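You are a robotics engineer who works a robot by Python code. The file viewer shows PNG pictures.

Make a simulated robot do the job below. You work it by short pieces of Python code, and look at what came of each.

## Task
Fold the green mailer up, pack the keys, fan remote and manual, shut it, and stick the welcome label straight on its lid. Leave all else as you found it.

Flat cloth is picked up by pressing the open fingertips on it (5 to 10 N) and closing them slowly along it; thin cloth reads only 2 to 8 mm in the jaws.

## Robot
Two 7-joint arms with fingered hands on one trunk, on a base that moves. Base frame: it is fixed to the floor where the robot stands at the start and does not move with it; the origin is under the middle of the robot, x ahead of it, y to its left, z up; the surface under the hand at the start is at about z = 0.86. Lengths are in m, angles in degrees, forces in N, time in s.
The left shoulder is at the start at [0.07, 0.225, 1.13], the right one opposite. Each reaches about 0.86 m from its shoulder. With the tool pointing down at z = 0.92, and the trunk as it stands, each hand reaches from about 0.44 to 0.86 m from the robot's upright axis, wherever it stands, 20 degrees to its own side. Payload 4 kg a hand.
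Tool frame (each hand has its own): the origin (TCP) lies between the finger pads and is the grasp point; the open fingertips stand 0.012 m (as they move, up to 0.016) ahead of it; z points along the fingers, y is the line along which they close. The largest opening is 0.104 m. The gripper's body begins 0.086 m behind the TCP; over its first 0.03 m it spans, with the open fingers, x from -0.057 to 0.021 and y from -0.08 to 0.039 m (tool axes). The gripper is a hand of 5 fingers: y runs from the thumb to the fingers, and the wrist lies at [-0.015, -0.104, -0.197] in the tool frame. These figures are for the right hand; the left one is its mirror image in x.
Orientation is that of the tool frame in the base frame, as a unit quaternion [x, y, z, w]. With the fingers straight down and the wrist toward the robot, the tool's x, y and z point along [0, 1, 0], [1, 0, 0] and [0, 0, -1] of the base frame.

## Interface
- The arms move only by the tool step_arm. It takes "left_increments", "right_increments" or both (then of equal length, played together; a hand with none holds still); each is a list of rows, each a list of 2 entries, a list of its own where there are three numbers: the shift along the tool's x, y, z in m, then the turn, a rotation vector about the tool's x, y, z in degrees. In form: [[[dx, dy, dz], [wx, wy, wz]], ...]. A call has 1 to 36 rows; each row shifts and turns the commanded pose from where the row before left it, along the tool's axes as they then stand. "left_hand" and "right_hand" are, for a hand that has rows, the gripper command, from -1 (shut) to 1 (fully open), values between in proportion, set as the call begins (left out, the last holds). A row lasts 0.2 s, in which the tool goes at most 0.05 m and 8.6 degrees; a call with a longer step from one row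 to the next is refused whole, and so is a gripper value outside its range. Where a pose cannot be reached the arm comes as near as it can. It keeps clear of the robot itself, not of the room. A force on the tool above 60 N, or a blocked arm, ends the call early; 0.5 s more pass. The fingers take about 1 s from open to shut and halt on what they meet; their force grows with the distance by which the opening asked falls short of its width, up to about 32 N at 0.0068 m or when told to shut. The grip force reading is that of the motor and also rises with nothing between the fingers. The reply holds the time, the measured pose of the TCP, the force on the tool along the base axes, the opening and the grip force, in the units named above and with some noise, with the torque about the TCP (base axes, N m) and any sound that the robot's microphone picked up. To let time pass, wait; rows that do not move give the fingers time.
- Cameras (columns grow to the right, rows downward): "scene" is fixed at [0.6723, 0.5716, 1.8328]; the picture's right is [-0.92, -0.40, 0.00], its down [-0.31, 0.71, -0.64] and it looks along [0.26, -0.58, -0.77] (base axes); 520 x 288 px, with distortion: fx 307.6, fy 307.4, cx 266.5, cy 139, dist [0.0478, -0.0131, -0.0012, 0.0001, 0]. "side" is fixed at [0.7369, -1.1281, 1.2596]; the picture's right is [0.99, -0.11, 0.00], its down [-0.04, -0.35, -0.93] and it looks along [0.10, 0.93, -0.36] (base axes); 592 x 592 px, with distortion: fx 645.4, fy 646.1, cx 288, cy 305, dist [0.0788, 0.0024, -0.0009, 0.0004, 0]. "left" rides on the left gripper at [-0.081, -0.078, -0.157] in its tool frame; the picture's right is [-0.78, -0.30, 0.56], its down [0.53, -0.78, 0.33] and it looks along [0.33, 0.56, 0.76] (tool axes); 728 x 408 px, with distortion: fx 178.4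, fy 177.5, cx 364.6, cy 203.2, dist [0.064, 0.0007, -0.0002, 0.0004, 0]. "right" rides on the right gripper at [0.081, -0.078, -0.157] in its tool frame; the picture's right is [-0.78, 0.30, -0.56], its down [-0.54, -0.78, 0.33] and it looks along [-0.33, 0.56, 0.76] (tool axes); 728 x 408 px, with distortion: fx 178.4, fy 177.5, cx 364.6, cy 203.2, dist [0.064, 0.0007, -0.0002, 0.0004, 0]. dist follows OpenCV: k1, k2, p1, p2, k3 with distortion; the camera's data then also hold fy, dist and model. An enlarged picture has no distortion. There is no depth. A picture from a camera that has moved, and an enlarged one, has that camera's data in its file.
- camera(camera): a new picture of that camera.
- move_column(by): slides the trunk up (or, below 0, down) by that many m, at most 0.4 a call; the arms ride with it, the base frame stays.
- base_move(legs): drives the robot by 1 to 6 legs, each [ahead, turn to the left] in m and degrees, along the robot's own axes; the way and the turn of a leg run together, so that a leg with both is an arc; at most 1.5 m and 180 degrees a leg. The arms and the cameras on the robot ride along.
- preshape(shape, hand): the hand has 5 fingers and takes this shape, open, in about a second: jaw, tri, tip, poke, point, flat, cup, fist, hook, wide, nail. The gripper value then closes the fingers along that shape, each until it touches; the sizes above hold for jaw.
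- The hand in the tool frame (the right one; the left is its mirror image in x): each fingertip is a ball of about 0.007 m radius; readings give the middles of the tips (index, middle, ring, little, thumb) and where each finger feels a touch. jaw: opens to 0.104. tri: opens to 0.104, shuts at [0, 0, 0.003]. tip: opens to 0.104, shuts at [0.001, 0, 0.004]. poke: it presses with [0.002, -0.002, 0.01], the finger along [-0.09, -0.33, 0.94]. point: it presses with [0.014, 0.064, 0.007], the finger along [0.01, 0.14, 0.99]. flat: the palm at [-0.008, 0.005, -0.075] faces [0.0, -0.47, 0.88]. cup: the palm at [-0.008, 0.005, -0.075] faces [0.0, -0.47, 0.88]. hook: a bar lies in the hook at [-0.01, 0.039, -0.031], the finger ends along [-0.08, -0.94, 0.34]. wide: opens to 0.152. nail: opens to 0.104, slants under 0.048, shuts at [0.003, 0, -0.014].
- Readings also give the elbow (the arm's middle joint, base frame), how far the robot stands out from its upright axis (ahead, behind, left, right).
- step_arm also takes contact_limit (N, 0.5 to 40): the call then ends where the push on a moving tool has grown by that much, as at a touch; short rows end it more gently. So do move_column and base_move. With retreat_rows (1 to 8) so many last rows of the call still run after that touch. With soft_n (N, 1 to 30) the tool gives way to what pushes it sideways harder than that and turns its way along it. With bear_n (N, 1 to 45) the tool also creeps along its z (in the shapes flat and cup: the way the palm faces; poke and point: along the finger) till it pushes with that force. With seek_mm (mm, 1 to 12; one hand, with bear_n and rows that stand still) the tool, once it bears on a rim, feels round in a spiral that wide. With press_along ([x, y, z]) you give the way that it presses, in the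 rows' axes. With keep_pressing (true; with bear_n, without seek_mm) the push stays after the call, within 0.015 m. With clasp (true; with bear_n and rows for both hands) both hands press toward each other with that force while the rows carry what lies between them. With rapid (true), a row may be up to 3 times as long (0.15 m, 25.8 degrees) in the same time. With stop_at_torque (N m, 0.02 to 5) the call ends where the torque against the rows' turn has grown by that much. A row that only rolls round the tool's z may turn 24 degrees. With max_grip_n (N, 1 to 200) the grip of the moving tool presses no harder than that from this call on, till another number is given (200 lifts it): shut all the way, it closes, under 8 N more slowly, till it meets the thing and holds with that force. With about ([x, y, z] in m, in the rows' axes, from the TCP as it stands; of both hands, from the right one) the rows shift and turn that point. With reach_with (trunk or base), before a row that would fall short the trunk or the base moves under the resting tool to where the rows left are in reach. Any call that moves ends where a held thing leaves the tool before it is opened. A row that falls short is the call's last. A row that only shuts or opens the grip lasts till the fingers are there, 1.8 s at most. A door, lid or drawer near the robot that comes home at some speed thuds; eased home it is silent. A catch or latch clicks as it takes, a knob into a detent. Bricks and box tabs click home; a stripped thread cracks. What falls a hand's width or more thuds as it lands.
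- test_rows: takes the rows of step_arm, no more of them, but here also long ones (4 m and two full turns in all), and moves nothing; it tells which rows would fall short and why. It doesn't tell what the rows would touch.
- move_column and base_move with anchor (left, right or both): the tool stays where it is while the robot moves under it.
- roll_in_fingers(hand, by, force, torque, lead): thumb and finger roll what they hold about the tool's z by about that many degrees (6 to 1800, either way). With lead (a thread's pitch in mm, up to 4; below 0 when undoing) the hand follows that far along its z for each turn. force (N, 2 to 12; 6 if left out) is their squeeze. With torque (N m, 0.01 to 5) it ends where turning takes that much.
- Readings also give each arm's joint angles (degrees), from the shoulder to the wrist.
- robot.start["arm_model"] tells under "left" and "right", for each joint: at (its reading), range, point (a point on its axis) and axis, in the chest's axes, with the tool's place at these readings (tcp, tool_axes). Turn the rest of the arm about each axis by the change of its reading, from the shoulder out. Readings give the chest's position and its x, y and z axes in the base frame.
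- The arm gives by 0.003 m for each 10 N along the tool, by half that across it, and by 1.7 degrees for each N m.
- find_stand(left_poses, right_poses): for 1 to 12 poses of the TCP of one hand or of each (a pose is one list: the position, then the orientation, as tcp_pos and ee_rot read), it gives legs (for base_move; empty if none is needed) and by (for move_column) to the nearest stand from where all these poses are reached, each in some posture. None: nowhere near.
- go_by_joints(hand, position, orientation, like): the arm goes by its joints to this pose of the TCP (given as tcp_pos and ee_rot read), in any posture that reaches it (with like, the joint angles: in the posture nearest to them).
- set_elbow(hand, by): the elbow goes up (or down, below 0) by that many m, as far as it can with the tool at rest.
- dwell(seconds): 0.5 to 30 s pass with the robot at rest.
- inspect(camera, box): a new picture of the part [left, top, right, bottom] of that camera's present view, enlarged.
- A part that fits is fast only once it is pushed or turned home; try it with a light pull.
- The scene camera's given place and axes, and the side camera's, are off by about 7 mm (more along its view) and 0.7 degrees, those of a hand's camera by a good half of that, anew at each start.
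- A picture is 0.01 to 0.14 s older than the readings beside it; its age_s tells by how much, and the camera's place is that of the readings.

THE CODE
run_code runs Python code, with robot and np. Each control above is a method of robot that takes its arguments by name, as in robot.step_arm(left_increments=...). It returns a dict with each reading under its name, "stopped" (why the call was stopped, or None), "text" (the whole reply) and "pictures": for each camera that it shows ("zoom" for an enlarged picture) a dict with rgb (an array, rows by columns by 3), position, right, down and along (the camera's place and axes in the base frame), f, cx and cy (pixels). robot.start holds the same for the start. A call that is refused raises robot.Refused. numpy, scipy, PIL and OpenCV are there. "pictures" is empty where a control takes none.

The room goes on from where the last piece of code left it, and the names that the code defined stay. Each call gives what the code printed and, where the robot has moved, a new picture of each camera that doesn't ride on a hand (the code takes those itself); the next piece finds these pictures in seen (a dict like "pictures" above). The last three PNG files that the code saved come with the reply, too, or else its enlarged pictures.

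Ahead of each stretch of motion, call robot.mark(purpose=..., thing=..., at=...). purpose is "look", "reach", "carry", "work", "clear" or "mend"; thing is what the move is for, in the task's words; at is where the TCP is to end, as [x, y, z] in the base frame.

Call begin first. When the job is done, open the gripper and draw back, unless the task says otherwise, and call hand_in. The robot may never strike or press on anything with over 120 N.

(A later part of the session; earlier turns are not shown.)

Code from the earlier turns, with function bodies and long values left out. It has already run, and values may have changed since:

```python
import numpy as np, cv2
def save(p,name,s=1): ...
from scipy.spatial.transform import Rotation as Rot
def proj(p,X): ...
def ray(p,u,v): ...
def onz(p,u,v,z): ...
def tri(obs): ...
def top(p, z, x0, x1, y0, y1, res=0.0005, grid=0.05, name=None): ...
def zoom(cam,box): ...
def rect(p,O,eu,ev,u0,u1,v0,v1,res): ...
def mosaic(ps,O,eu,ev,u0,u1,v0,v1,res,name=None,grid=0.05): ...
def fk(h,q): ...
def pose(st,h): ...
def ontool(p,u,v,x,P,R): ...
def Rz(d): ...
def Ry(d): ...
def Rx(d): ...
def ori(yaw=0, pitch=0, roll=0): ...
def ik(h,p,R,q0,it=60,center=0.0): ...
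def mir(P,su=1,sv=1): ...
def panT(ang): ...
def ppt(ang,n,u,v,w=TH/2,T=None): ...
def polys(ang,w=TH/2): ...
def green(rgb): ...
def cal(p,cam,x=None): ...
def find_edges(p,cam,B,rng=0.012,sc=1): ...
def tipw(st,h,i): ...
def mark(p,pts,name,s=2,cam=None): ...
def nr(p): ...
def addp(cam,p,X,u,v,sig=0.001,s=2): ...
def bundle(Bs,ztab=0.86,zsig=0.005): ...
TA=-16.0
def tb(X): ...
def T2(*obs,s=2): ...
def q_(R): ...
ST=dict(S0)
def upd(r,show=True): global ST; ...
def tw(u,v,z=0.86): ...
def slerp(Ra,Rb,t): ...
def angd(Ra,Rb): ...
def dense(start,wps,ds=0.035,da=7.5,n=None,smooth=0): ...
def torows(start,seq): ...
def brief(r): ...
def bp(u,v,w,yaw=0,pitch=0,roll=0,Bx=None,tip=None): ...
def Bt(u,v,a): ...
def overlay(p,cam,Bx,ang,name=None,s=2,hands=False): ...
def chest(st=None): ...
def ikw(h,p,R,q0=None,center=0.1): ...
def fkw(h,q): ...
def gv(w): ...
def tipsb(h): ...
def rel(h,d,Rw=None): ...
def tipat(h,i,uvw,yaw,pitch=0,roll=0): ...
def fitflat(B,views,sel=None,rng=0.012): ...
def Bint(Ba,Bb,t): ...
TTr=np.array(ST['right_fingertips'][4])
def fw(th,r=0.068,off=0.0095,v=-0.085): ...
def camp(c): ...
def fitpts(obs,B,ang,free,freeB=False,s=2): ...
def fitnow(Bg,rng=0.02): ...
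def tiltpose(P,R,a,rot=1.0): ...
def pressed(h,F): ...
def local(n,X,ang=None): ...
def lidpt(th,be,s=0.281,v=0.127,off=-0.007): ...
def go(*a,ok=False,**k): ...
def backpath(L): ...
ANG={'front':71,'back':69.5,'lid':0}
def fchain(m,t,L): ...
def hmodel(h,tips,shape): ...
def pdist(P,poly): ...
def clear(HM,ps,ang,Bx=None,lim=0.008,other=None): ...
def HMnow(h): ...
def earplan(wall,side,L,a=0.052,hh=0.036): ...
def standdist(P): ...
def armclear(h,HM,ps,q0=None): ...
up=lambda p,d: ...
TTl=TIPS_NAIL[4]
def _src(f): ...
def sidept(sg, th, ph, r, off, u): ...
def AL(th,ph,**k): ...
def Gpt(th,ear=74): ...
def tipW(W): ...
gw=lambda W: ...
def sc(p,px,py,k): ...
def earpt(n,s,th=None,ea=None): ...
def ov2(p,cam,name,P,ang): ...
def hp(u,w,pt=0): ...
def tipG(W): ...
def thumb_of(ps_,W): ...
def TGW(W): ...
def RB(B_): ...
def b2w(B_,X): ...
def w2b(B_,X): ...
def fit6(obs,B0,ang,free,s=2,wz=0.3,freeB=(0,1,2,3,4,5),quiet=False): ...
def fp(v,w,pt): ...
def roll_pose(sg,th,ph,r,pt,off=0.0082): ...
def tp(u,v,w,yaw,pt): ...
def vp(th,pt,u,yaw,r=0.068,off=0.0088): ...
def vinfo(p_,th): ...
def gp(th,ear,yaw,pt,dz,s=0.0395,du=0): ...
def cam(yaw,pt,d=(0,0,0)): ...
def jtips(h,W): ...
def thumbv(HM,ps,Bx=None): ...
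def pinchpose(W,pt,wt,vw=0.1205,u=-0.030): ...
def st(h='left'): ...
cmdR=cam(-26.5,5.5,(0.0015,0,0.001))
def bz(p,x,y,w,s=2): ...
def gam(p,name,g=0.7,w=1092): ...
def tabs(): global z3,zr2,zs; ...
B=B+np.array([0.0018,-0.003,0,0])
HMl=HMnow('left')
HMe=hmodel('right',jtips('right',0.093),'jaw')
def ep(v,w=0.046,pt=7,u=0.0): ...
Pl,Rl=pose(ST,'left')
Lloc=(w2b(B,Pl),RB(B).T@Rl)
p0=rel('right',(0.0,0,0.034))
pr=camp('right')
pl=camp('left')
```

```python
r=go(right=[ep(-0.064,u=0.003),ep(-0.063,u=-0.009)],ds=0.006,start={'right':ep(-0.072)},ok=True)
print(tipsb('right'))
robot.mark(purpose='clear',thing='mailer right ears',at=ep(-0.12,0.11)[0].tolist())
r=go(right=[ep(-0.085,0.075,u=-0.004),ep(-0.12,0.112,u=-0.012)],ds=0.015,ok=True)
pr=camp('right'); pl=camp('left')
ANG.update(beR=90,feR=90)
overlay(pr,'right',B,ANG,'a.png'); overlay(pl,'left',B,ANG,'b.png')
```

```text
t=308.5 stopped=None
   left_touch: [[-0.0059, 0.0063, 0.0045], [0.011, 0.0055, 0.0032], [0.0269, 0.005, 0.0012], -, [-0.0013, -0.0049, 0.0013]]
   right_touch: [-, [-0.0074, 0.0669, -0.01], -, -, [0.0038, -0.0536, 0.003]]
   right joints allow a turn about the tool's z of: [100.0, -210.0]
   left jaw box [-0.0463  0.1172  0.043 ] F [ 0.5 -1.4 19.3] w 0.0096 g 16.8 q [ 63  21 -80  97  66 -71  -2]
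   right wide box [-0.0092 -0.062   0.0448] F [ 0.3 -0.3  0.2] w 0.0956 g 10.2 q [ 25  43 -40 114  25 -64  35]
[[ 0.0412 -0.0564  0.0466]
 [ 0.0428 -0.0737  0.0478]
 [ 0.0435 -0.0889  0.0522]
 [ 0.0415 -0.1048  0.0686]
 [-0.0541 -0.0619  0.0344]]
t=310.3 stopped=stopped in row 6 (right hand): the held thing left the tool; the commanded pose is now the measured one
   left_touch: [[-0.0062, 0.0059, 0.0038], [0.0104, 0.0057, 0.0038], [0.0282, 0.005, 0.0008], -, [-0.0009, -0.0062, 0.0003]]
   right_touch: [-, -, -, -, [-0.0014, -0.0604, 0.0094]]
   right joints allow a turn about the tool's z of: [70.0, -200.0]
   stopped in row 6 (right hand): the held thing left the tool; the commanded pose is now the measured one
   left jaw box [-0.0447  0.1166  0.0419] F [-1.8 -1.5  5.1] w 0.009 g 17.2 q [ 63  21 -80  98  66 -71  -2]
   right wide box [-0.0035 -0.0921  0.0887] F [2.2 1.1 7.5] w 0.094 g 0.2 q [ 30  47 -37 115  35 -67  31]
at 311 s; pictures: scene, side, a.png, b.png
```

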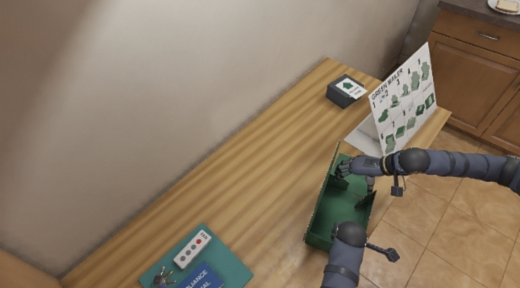

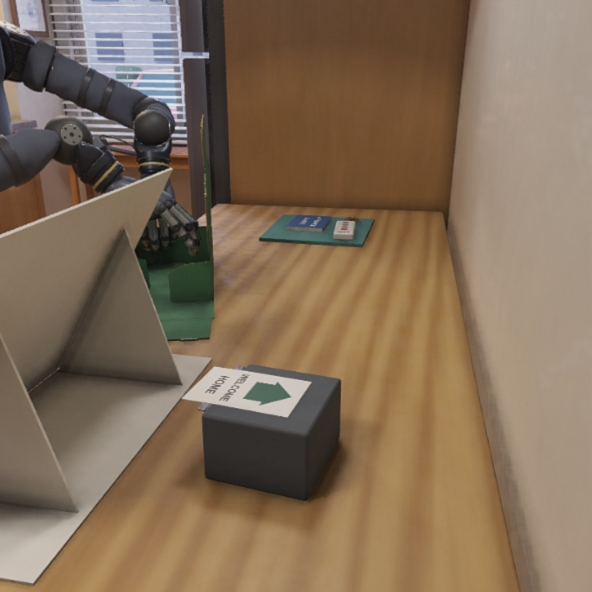

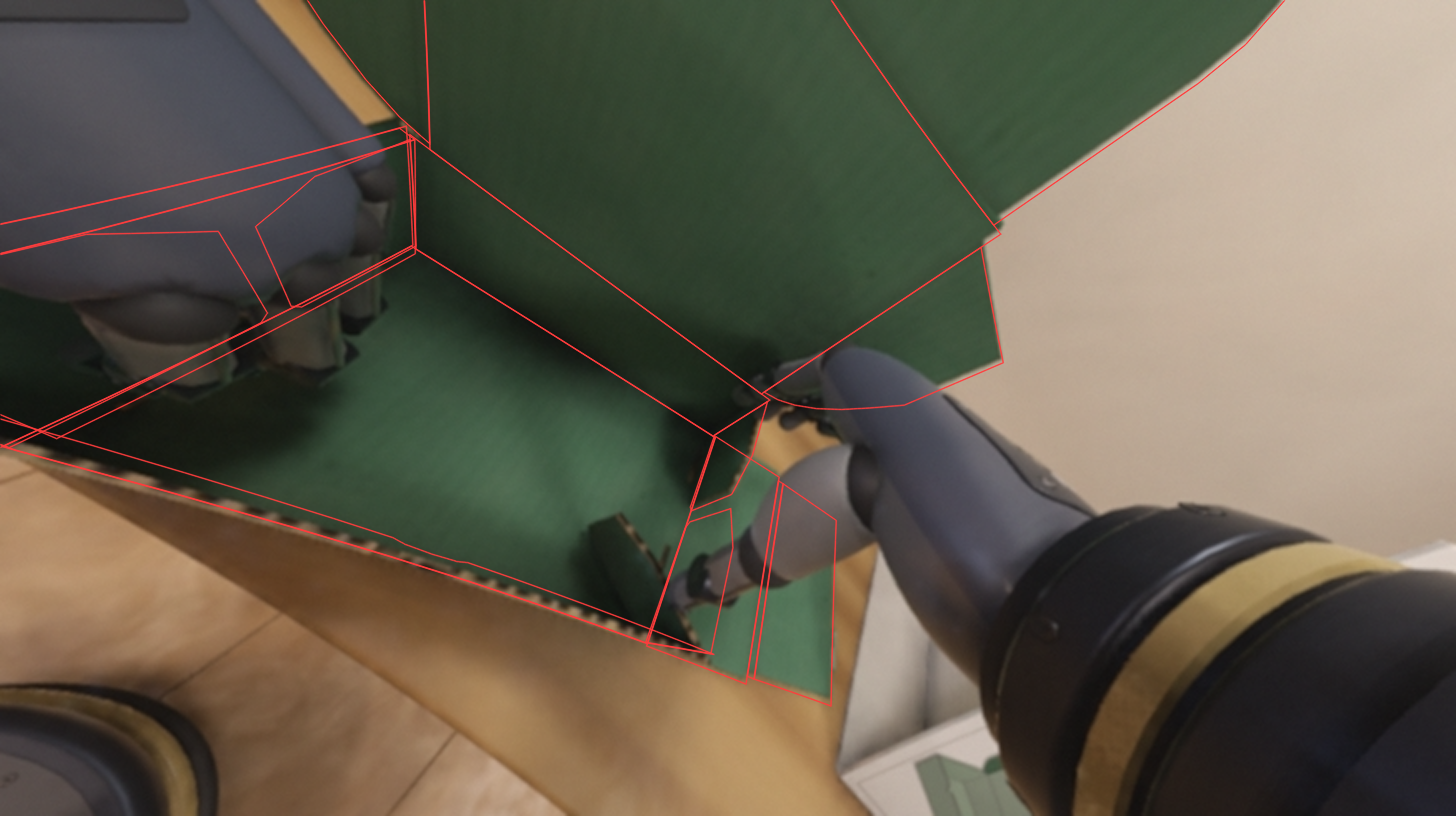

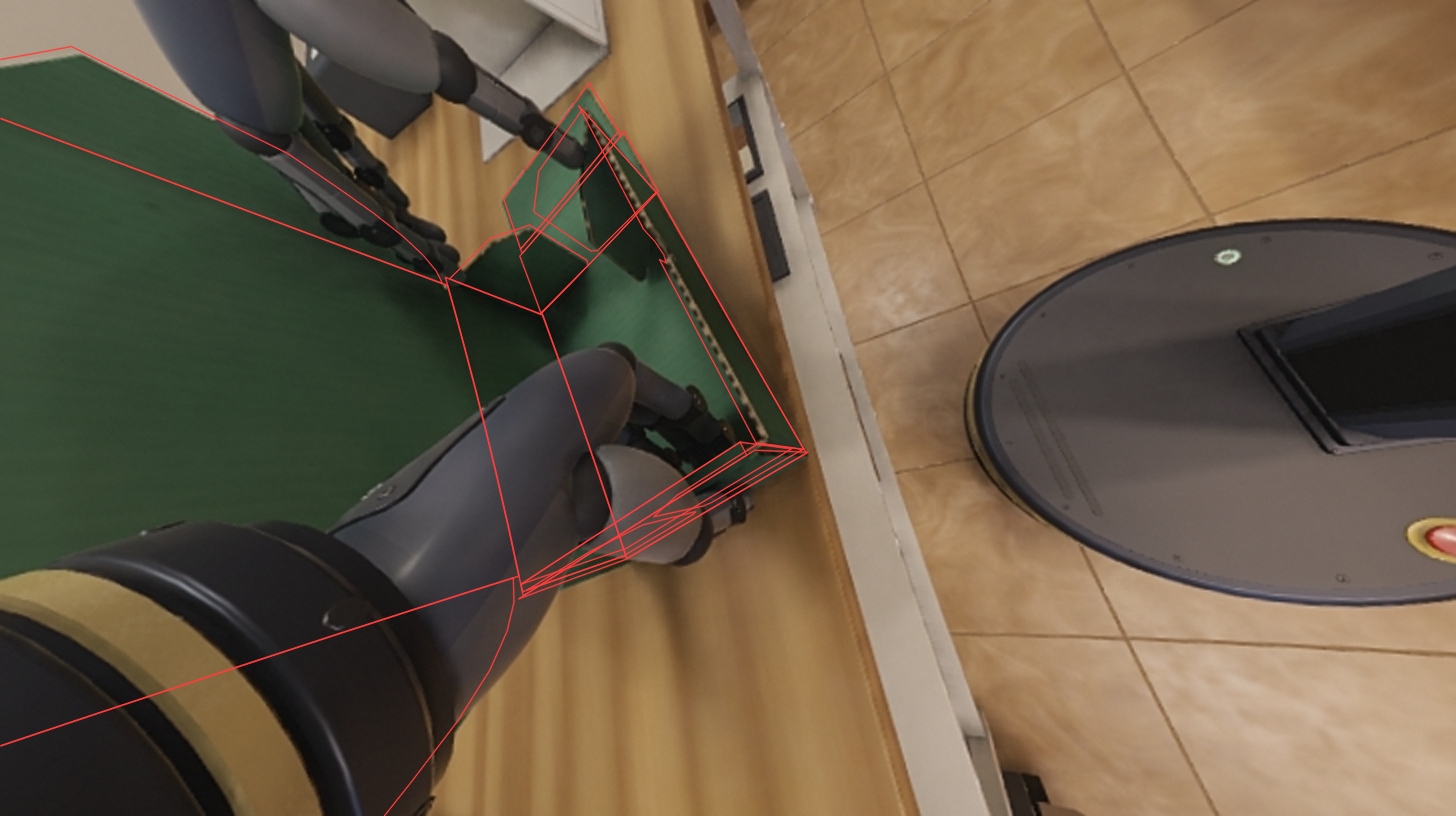

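```python
Pl,Rl=pose(ST,'left'); Lloc=(w2b(B,Pl),RB(B).T@Rl)
def Lat(Bx,dz=0): return b2w(Bx,Lloc[0]+np.array([0,0,dz])),RB(Bx)@Lloc[1]
def hk(th,ph,pt,Bx,r=0.147,off=0.0095,u=-0.055,yaw=90,tip=None):
    a=np.radians(th); b=np.radians(th+ph); r2=r-0.0765
    v=0.119+0.0765*np.cos(a)+r2*np.cos(b)+off*np.sin(b); w=0.0015+0.0765*np.sin(a)+r2*np.sin(b)-off*np.cos(b)
    return bp(u,-v,w,yaw,pt,Bx=Bx,tip=TTr if tip is None else tip)
def trows(h,ps):
    rows=torows(pose(ST,h),ps); r=robot.test_rows(**{h+'_increments':rows}); return r['text']
for cu,cv,rho in [(0.588,0.37,-13),(0.588,0.42,-15),(0.60,0.42,-22)]:
    B2=Bt(cu,cv,rho)
    seq=[rel('right',(-0.01,-0.02,0.04)),hk(0,0,40,B2,r=0.175,off=-0.04),hk(0,0,40,B2),hk(30,0,32,B2),hk(60,0,24,B2),hk(90,0,15,B2),hk(90,50,15,B2),hk(90,105,10,B2),hk(70,60,25,B2),bp(-0.02,-0.175,0.09,90,57,Bx=B2),bp(-0.02,-0.10,0.083,90,23,Bx=B2),bp(-0.02,-0.115,0.044,90,-16,Bx=B2)]
    print(cu,cv,rho,trows('right',seq)[:600]); print(trows('left',[Lat(B2)])[:200])
    q0=None
    D=dense(pose(ST,'right'),seq,0.03,8)
    out=[]
    for p_ in D:
        q0,e,m,el=ikw('right',*p_,q0=q0); out.append((np.round(q0).astype(int),round(e,4),round(m)))
    for o in out[::4]+[out[-1]]: print('   ',o)
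```

```text
0.588 0.37 -13 right hand would fall short: row 7, 9 (row 7: the arm would meet the other arm; short by 0.051 m and 0.0 degrees; another posture of the arm reaches the last pose; with reach_with the robot looks for a place from which the rows are in reach)
right fingertips at the last pose, as now bent (base frame): [[0.611, 0.148, 0.881], [0.625, 0.139, 0.882], [0.64, 0.133, 0.885], [0.656, 0.129, 0.902], [0.562, 0.052, 0.914]]
every row is in reach
left fingertips at the last pose, as now bent (base frame): [[0.676, 0.312, 0.897], [0.69, 0.304, 0.898], [0.705, 0.295, 0.9], [0.716, 0.286, 0.912], [0.689, 0.327, 0.903]]
    (array([ 31,  49, -35, 116,  38, -69,  31]), np.float64(0.0), 28)
    (array([ 16,  66, -30, 119,  62, -36,   7]), np.float64(0.0), 25)
    (array([ -5,  64, -17, 109, 129, -38, -79]), np.float64(0.0), 35)
    (array([ -2,  49, -20,  94, 130, -57, -99]), np.float64(0.0), 34)
    (array([  9,  61, -28, 114, 116, -46, -69]), np.float64(0.0), 30)
    (array([ 36,  51, -45, 120,  86, -53, -29]), np.float64(0.0), 24)
    (array([ 43,  36, -53, 114,  72, -58, -17]), np.float64(0.0), 30)
    (array([ 40,  35, -56, 110,  69, -54, -21]), np.float64(0.0), 34)
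    (array([ 26,  49, -41, 114, 101, -41, -50]), np.float64(0.0), 30)
    (array([  8,  43, -21,  98, 129, -55, -89]), np.float64(0.0), 35)
    (array([ 34,  46, -48, 108,  92, -46, -44]), np.float64(0.0), 36)
    (array([ 50,  38, -63, 106,  70, -70, -18]), np.float64(0.0), 38)
    (array([ 53,  34, -67, 103,  67, -77, -15]), np.float64(0.0), 38)
0.588 0.42 -15 right hand would fall short: row 6, 7, 8, 9, 10 (row 6: the arm would meet the other arm; short by 0.036 m and 4.0 degrees; another posture of the arm reaches the last pose; with reach_with the robot looks for a place from which the rows are in reach)
right fingertips at the last pose, as now bent (base frame): [[0.623, 0.198, 0.881], [0.637, 0.188, 0.882], [0.652, 0.182, 0.885], [0.668, 0.178, 0.902], [0.571, 0.104, 0.914]]
every row is in reach
left fingertips at the last pose, as now bent (base frame): [[0.694, 0.359, 0.897], [0.708, 0.351, 0.898], [0.722, 0.342, 0.9], [0.733, 0.333, 0.912], [0.707, 0.374, 0.904]]
    (array([ 31,  49, -35, 116,  38, -69,  31]), np.float64(0.0), 28)
    (array([ 16,  63, -31, 121,  56, -39,  12]), np.float64(0.0), 23)
    (array([  0,  64, -26, 114, 122, -29, -72]), np.float64(0.0), 30)
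    (array([ -2,  48, -27, 101, 126, -46, -96]), np.float64(0.0), 38)
    (array([ 17,  59, -41, 119, 104, -35, -56]), np.float64(0.0), 25)
    (array([ 41,  45, -53, 122,  74, -51, -15]), np.float64(0.0), 22)
    (array([ 47,  29, -59, 113,  63, -56,  -7]), np.float64(0.0), 31)
    (array([ 44,  28, -62, 108,  61, -53, -10]), np.float64(0.0), 36)
    (array([ 33,  45, -52, 116,  87, -33, -35]), np.float64(0.0), 28)
    (array([ 10,  42, -30, 103, 128, -43, -88]), np.float64(0.0), 36)
    (array([ 43,  44, -63, 109,  83, -37, -30]), np.float64(0.0), 35)
    (array([ 58,  32, -74, 104,  67, -66,  -8]), np.float64(0.0), 40)
    (array([ 61,  28, -76, 101,  67, -72,  -6]), np.float64(0.0), 43)
0.6 0.42 -22 right hand would fall short: row 6, 7, 8, 9, 10 (row 6: the arm would meet the other arm; short by 0.042 m and 5.0 degrees; another posture of the arm reaches the last pose; with reach_with the robot looks for a place from which the rows are in reach)
right fingertips at the last pose, as now bent (base frame): [[0.63, 0.202, 0.881], [0.643, 0.19, 0.882], [0.657, 0.182, 0.885], [0.672, 0.176, 0.902], [0.567, 0.115, 0.914]]
every row is in reach
left fingertips at the last pose, as now bent (base frame): [[0.72, 0.354, 0.897], [0.732, 0.344, 0.898], [0.745, 0.333, 0.9], [0.755, 0.322, 0.912], [0.735, 0.366, 0.904]]
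    (array([ 31,  49, -35, 116,  38, -69,  31]), np.float64(0.0), 28)
    (array([ 13,  63, -30, 124,  50, -37,  16]), np.float64(0.0), 20)
    (array([ -8,  63, -25, 119, 126, -23, -81]), np.float64(0.0), 25)
    (array([ -3,  54, -31, 113, 121, -29, -86]), np.float64(0.0), 31)
    (array([ 28,  60, -53, 127,  76, -28, -21]), np.float64(0.0), 17)
    (array([ 45,  38, -56, 122,  60, -57,   2]), np.float64(0.0), 22)
    (array([ 46,  26, -62, 110,  53, -56,   2]), np.float64(0.0), 34)
    (array([ 42,  30, -61, 113,  53, -50,   0]), np.float64(0.0), 31)
    (array([ 32,  53, -60, 117, 100, -14, -49]), np.float64(0.0), 27)
    (array([ 18,  49, -45, 112, 117, -23, -72]), np.float64(0.0), 32)
    (array([ 52,  43, -73, 113,  64, -39,  -3]), np.float64(0.0), 31)
    (array([ 64,  28, -81, 102,  65, -70,   5]), np.float64(0.0), 42)
    (array([ 64,  28, -81, 102,  65, -70,   5]), np.float64(0.0), 42)
at 311 s; pictures: scene, side
```

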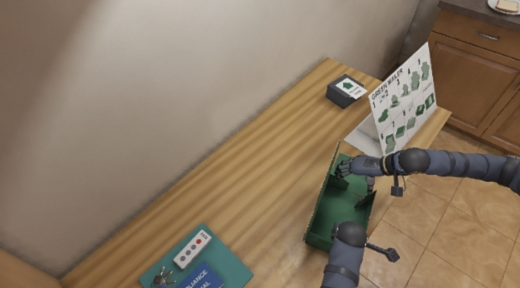

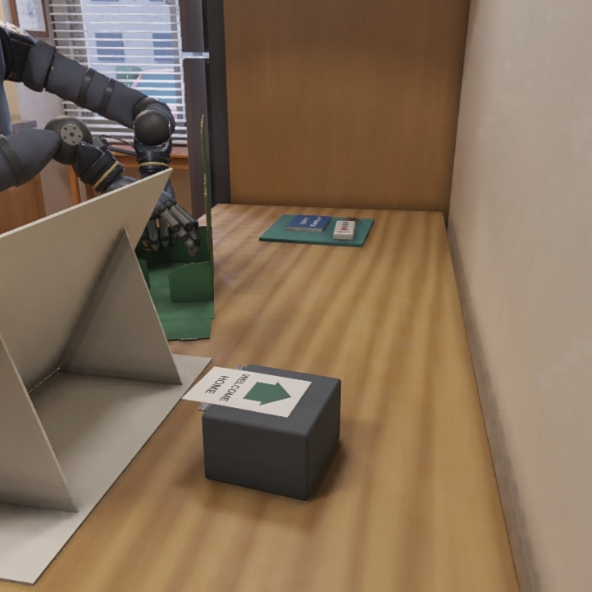

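```python
robot.mark(purpose='clear',thing='mailer right ears',at=rel('right',(-0.02,-0.03,0.035))[0].tolist())
r=go(right=[rel('right',(-0.003,-0.002,0.02)),rel('right',(-0.022,-0.03,0.035))],ds=0.02,right_hand=gw(0.10),ok=True)
pr=camp('right'); pl=camp('left')
overlay(pr,'right',B,ANG,'a.png'); overlay(pl,'left',B,ANG,'b.png')
B2=Bt(0.588,0.38,-13); HMr=HMnow('right'); HMl=HMnow('left')
Pl,Rl=pose(ST,'left'); Lloc=(w2b(B,Pl),RB(B).T@Rl)
N_=14; pre=hk(0,0,40,B2,r=0.195,off=-0.045)
DR=dense(pose(ST,'right'),[pre],1,100,n=N_,smooth=1) 
print(len(DR))
for i,p_ in enumerate(DR):
    t=(i+1)/len(DR); Bx=B*(1-t)+B2*t
    print(i,tb(p_[0]),clear(HMr,p_,ANG,Bx=Bx,lim=0.025,other=(HMl,Lat(Bx))),round(armclear('right',HMr,p_)[0],3), tb(b2w(Bx,(-0.0712,-0.275,0)))[:2])
```

```text
t=312.0 stopped=None
   left_touch: [[-0.0055, 0.0065, 0.0043], [0.0105, 0.005, 0.0042], [0.0277, 0.0036, 0.0003], -, [-0.0013, -0.0046, 0.0012]]
   right joints allow a turn about the tool's z of: [70.0, -200.0]
   left jaw box [-0.0449  0.1161  0.0416] F [-1.1  1.3  4. ] w 0.0095 g 17.6 q [ 63  21 -80  98  66 -71  -2]
   right wide box [-0.0268 -0.1246  0.1199] F [0.7 1.2 1.4] w 0.098 g 0.2 q [ 29  54 -32 119  42 -67  30]
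14
0 [0.6035 0.1013 0.9751]  0.137 [ 0.5999 -0.0458]
1 [0.5934 0.1025 0.9703]  0.139 [ 0.5885 -0.0345]
2 [0.5833 0.1036 0.9655]  0.141 [ 0.5771 -0.0229]
3 [0.5732 0.1047 0.9607]  0.144 [ 0.5658 -0.0109]
4 [0.5631 0.1058 0.9559]  0.146 [0.5545 0.0014]
5 [0.553  0.107  0.9512]  0.149 [0.5432 0.0141]
6 [0.5429 0.1081 0.9464]  0.151 [0.532  0.0271]
7 [0.5329 0.1092 0.9416]  0.154 [0.5209 0.0405]
8 [0.5228 0.1103 0.9368]  0.156 [0.5099 0.0543]
9 [0.5127 0.1115 0.932 ]  0.157 [0.499  0.0683]
10 [0.5026 0.1126 0.9272]  0.156 [0.4883 0.0828]
11 [0.4925 0.1137 0.9224]  0.153 [0.4776 0.0975]
12 [0.4824 0.1148 0.9176]  0.149 [0.4671 0.1126]
13 [0.4723 0.116  0.9128]  0.145 [0.4568 0.1281]
at 312 s; pictures: scene, side, a.png, b.png
```

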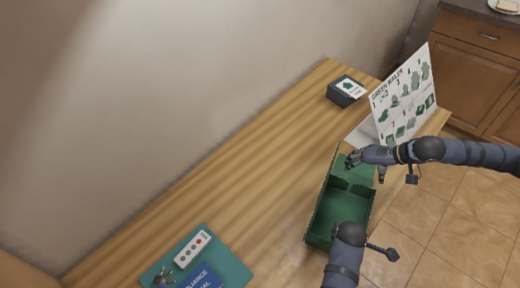

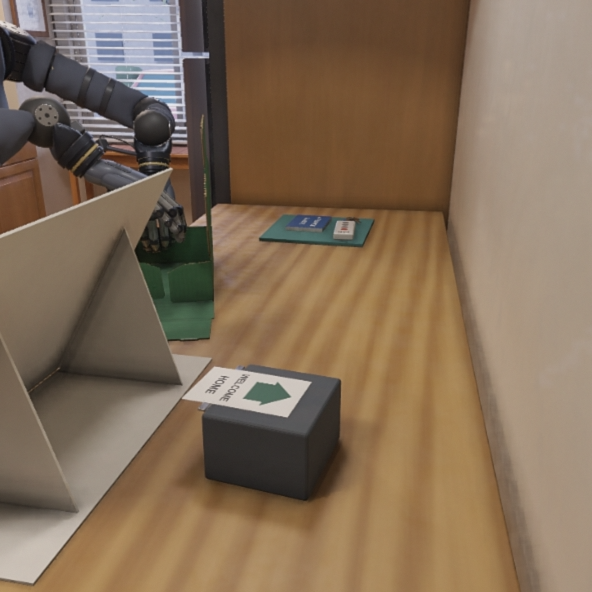

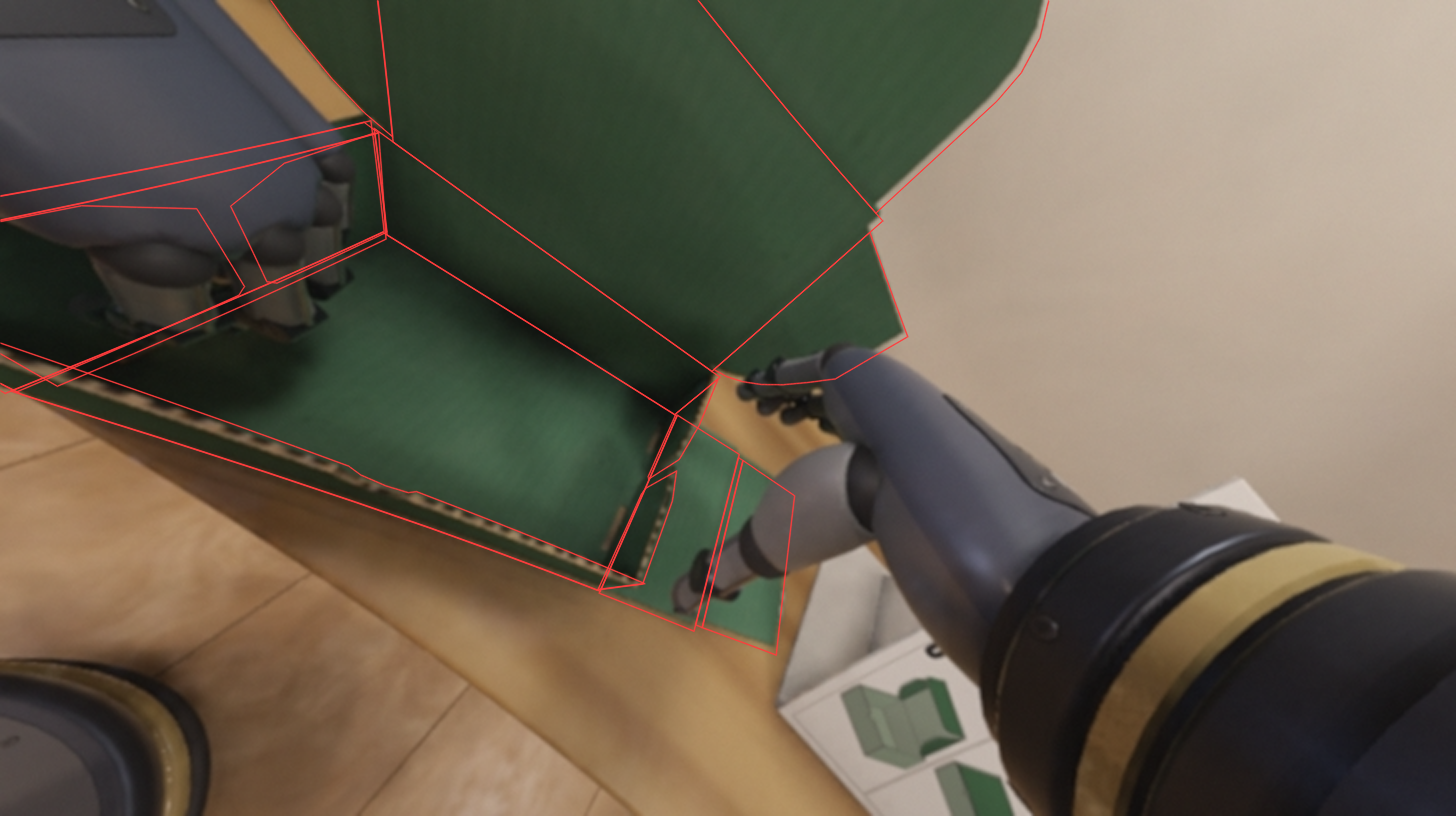

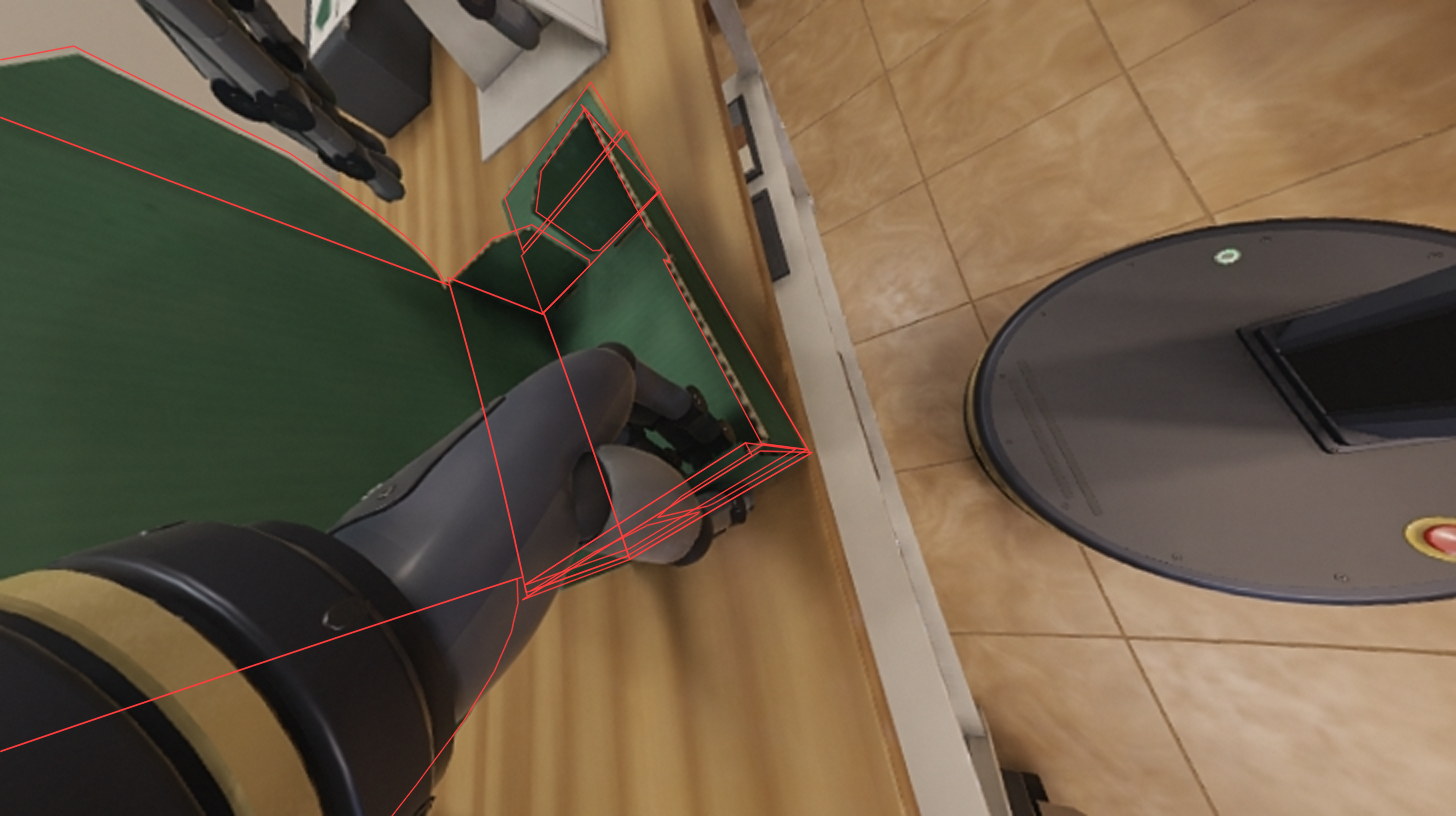

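```python
def lerp(p,q,t):
    rv=Rot.from_matrix(p[1].T@q[1]).as_rotvec(); return p[0]*(1-t)+q[0]*t,p[1]@Rot.from_rotvec(rv*t).as_matrix()
def sstep(n): 
    t=np.arange(1,n+1)/n; return 0.4*t+0.6*t*t*(3-2*t)
ts=sstep(15); S0=pose(ST,'right')
pL=[Lat(B*(1-t)+B2*t,dz=0.001*min(1,4*t)) for t in ts]; pR=[lerp(S0,pre,t) for t in ts]
robot.mark(purpose='carry',thing='mailer',at=pL[-1][0].tolist())
r=go(left=pL,right=pR,ds=0.05,da=8.5,quiet=True,ok=True)
B=B2.copy(); brief(r)
pr=camp('right'); pl=camp('left')
ANG.update(front=86,back=89.5)
overlay(pr,'right',B,ANG,'a.png'); overlay(pl,'left',B,ANG,'b.png')
```

```text
t=315.9 stopped=None
   left_touch: [[-0.0049, 0.0075, 0.0042], [0.0115, 0.0049, 0.0042], [0.0267, 0.0041, 0.0012], -, [0.0005, -0.0058, 0.0013]]
   left joints allow a turn about the tool's z of: [140.0, -140.0]
   right joints allow a turn about the tool's z of: [80.0, -120.0]
   left jaw box [-0.0446  0.1172  0.0437] F [ 1.6 -1.3  2. ] w 0.0098 g 17.1 q [ 64  41 -76  92  89 -74 -58]
   right wide box [-0.0544 -0.2831  0.0529] F [ 0.5 -0.7 -0.1] w 0.0976 g 0.1 q [ -9  58 -12 102 136 -58 -97]
at 316 s; pictures: scene, side, a.png, b.png
```

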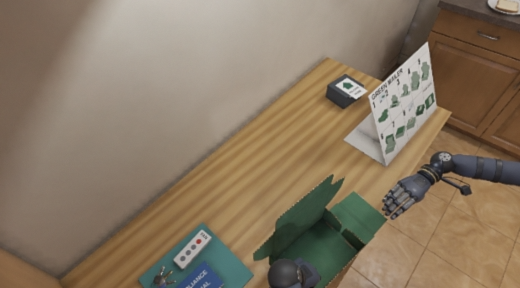

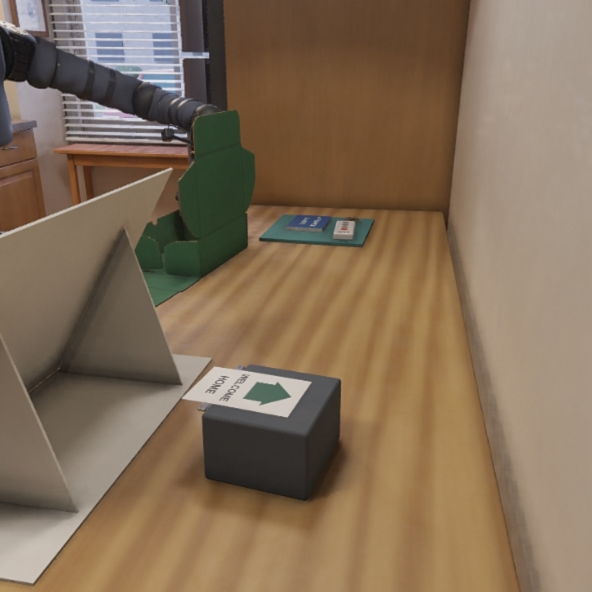

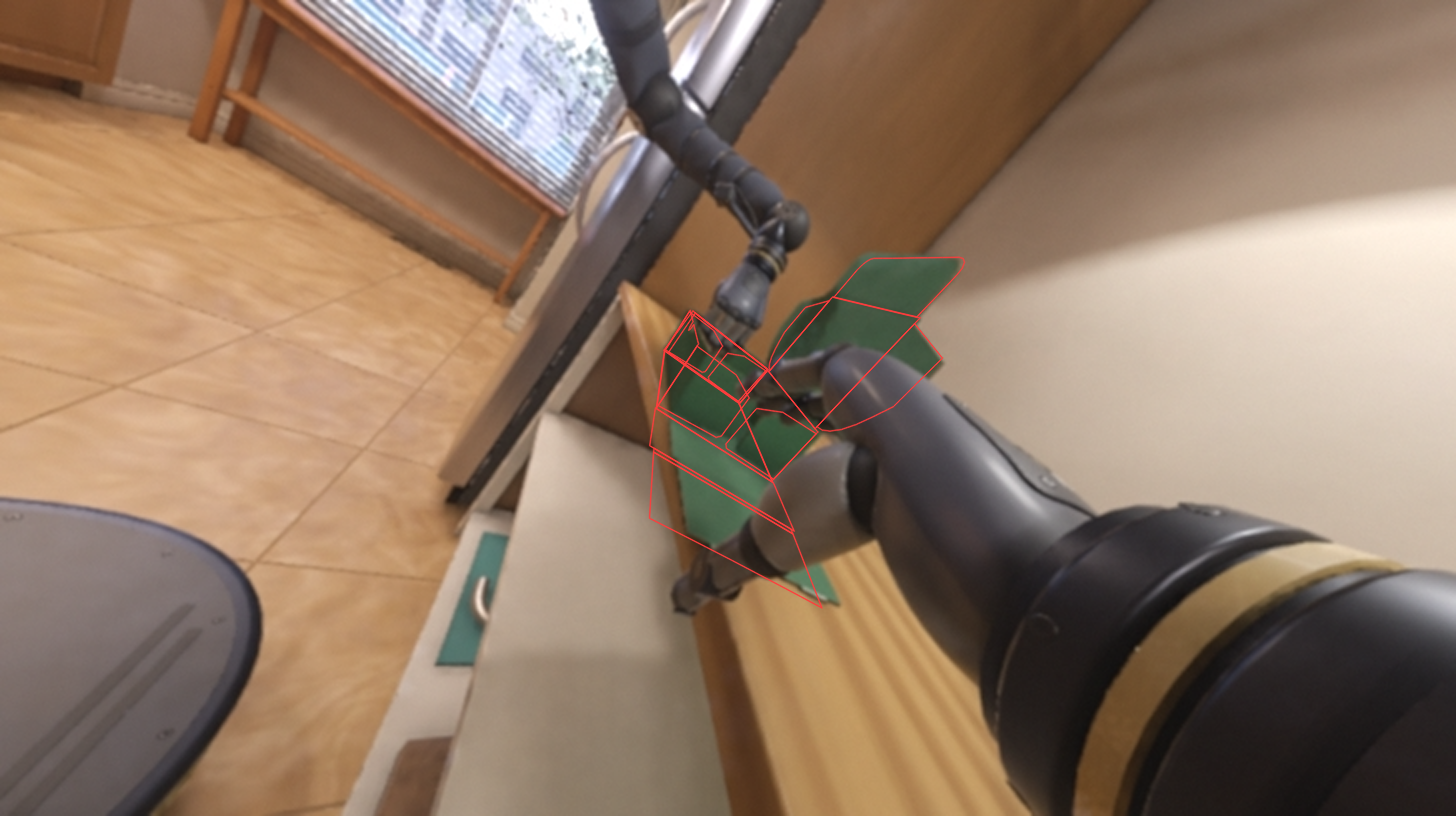

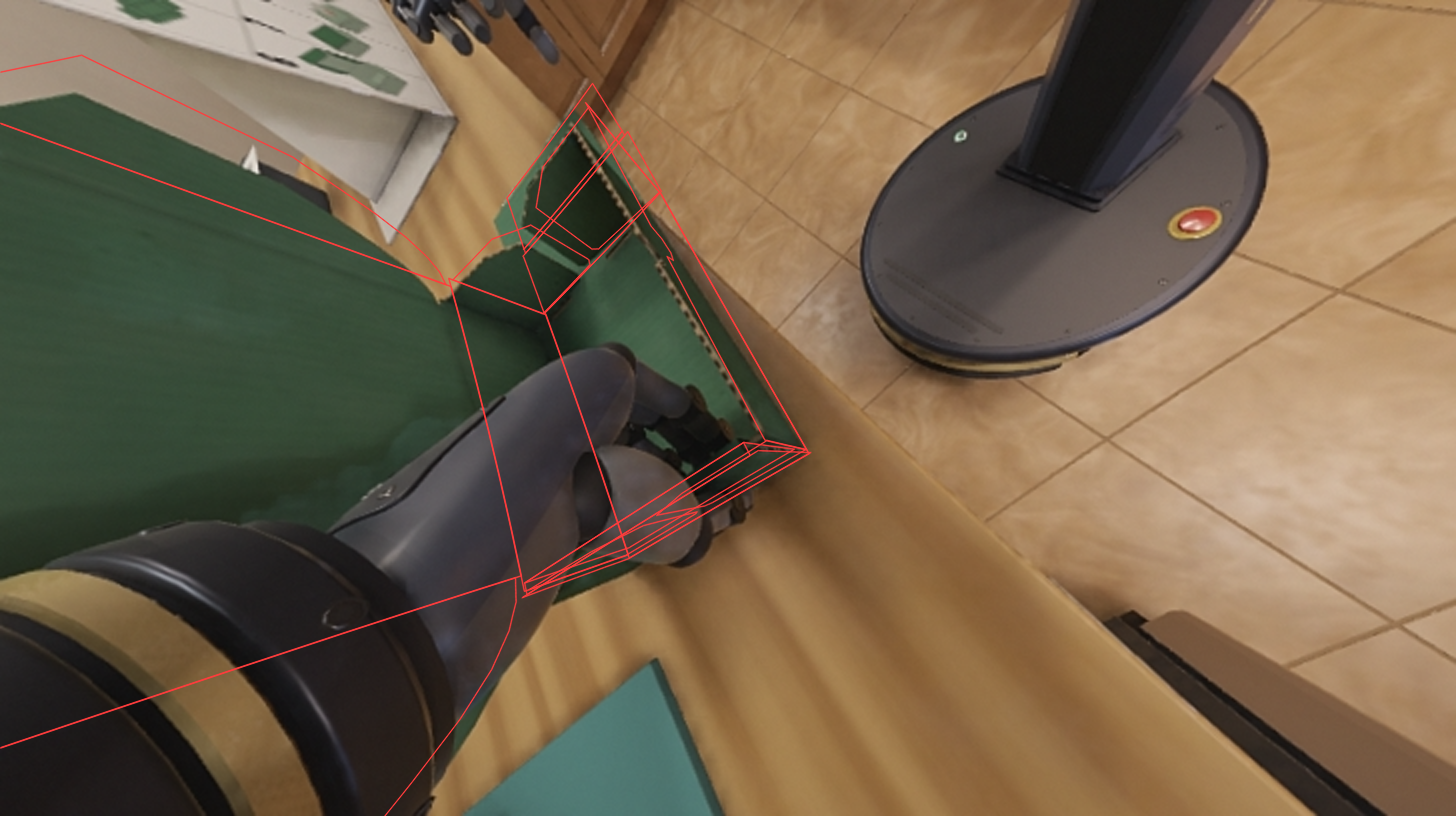

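```python
ps=zoom('side',[120,100,280,310]); pc=zoom('scene',[240,160,410,288])
zr=zoom('right',[300,120,500,320])
save(ps,'a.png',2); save(pc,'b.png',2); save(zr,'c.png',2)
```

```text
at 316 s; pictures: a.png, b.png, c.png
```

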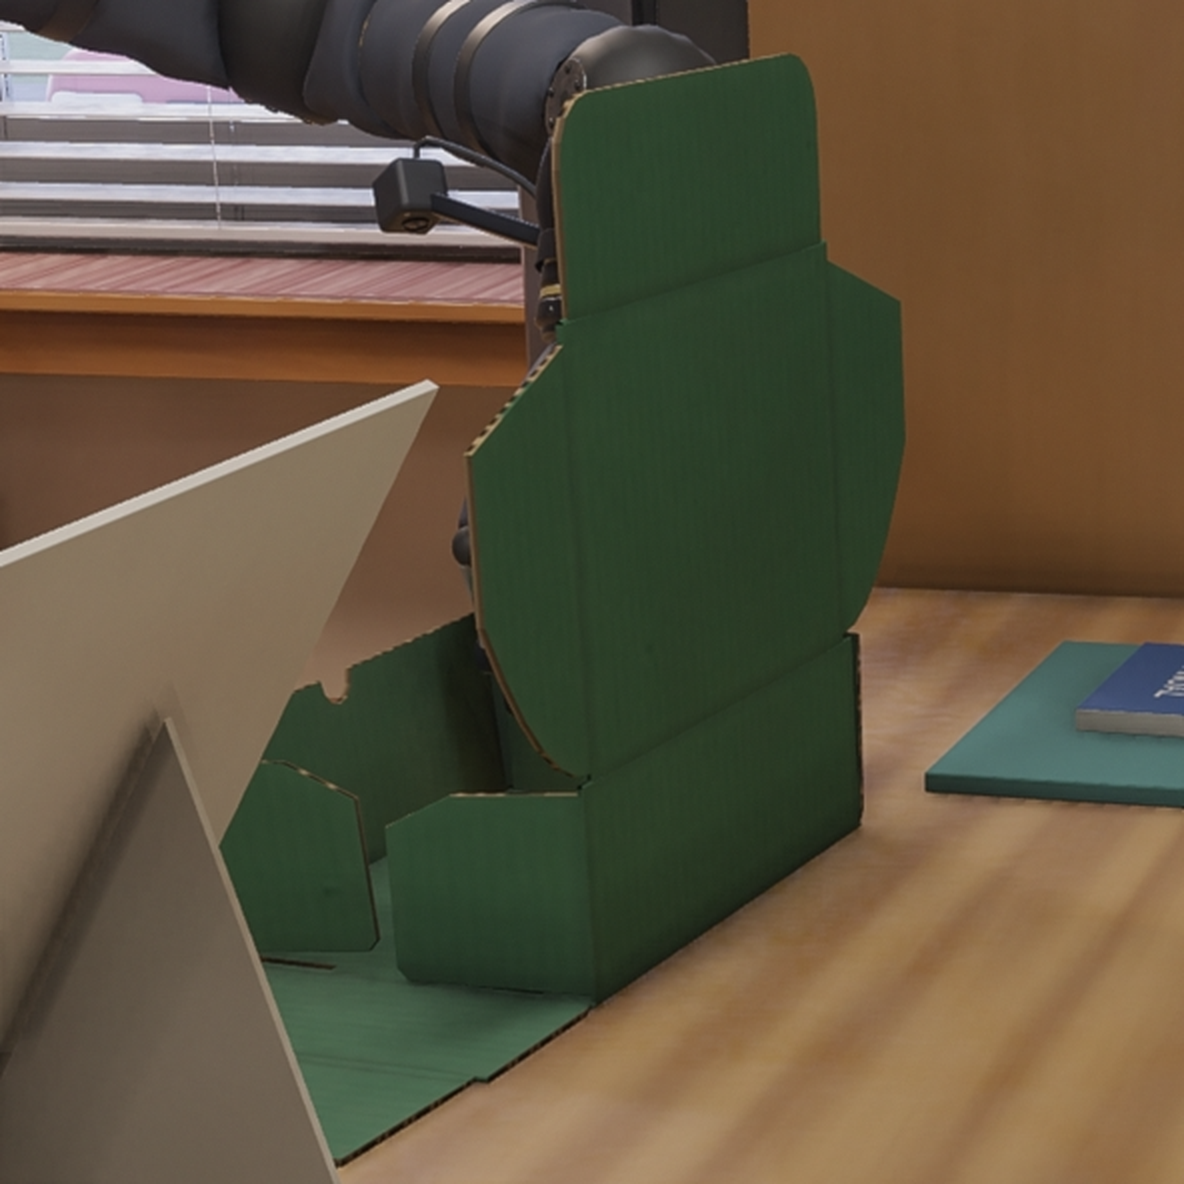

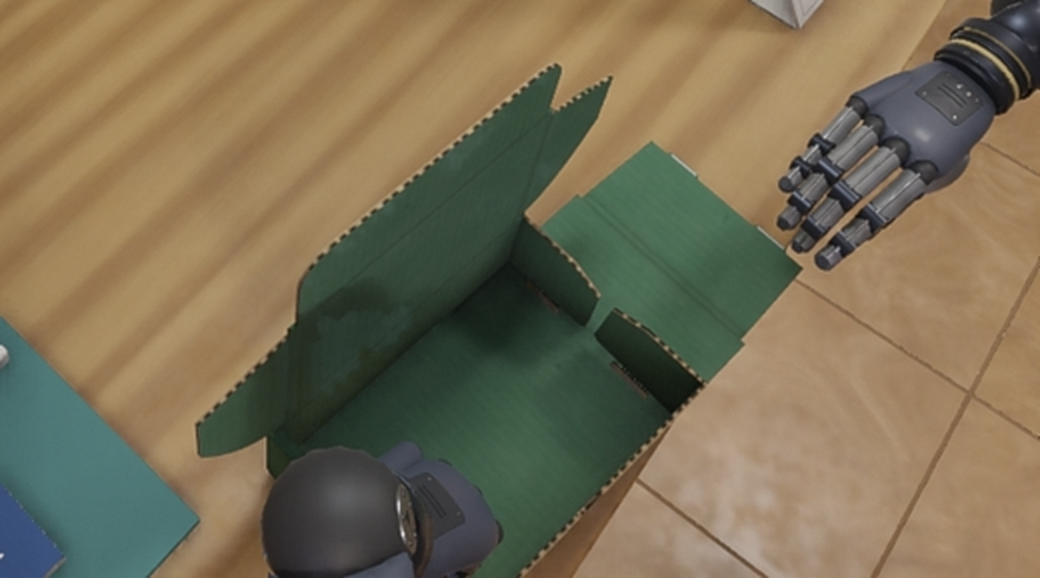

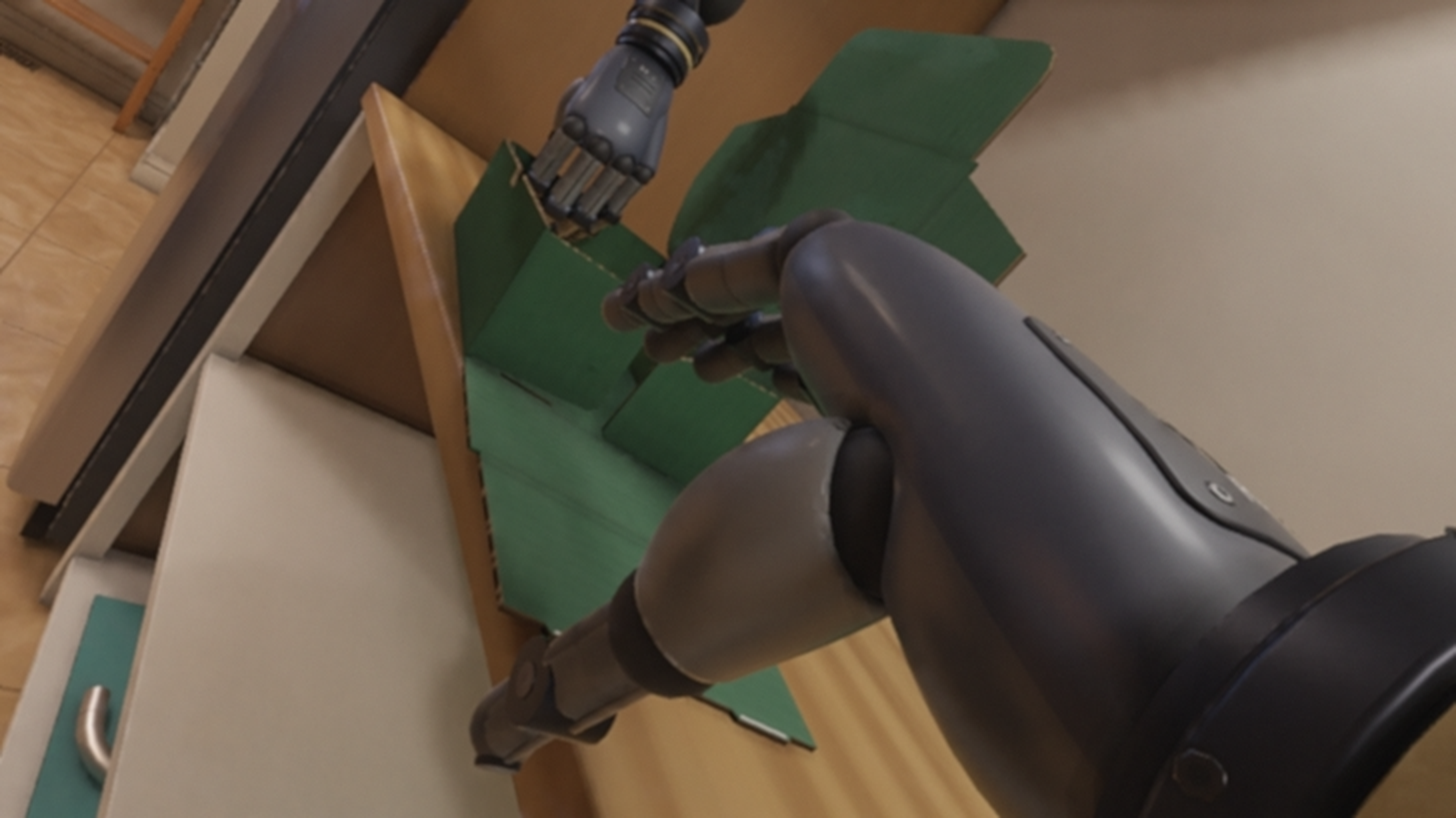

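```python
obs=[('right',zr,(498,606),'inR',-0.0712,-0.275,0.0),
('right',zr,(814,750),'inR',0.0712,-0.275,0.0),
('right',zr,(468,449),'outR',-0.078,-0.1955,0.0),
('right',zr,(1026,256),'duR',0.2725,-0.1743,0.0),
('right',zr,(545,232),'front',-0.152,-0.1165,0.0015),
('right',zr,(507,139),'front',-0.152,0.1165,0.0015),
('side',ps,(338,1164),'inR',0.0712,-0.275,0.0),
('side',ps,(598,1005),'floor',0.078,-0.118,0.0),
('side',ps,(862,824),'floor',0.078,0.12,0.0),
('side',ps,(469,455),'duR',0.2725,-0.1743,0.0015),
('side',ps,(901,302),'duL',0.2725,0.1743,0.0),
('scene',pc,(802,268),'inR',-0.0712,-0.275,0.003),
('scene',pc,(652,142),'inR',0.0712,-0.275,0.003),
('scene',pc,(610,76),'duR',0.2725,-0.1743,0.0015),
('scene',pc,(196,426),'duL',0.2725,0.1743,0.0015),
('left',pl,(78,93),'duR',0.2725,-0.1743,0.003),
('left',pl,(574,121),'front',-0.152,-0.1165,0.0015),
('left',pl,(800,455),'floor',-0.078,0.12,0.0),
]
a_,B6=fit6(obs,B,ANG,['front','back'],freeB=(0,1,2,3,4,5))
a_,B6=fit6(obs,B,ANG,['front','back'],freeB=(0,1,3))
print(tb(B6[:3]),B6[3]-TA, tb(b2w(B6,(-0.0712,-0.275,0))))
for k in range(2): print(tb(onz(cal(zr,'right'),*( (498/2,606/2),(814/2,750/2))[k],0.860)))
print('table edge',[tb(onz(cal(zr,'right'),x/2,y/2,0.860)) for x,y in [(597,812),(440,300),(385,92)]])
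```

```text
{'front': 83.9, 'back': 91.2} [  0.6809   0.2049   0.8598 -25.5316  -0.0338   0.1831] res mm [1.  2.3 0.7 1.4 2.4 1.4 1.5 1.3 2.5 1.4 1.4 1.3 2.8 3.1 1.6 0.5 1.5 6.1 0.5]
{'front': 84.1, 'back': 91.1} [  0.6809   0.2048   0.86   -25.5315   0.       0.    ] res mm [1.1 2.  0.7 1.2 2.3 1.4 1.5 0.9 2.4 1.7 1.9 1.3 3.  3.4 1.8 0.8 1.5 6.1 0. ]
[0.5981 0.3846 0.86  ] -9.531521145084952 [0.4824 0.1252 0.86  ]
[0.4839 0.1258 0.86  ]
[0.6275 0.1026 0.86  ]
table edge [array([0.499, 0.067, 0.86 ]), array([0.5007, 0.3457, 0.86  ]), array([0.5195, 0.922 , 0.86  ])]
at 316 s; pictures: none, as the robot has not moved
```

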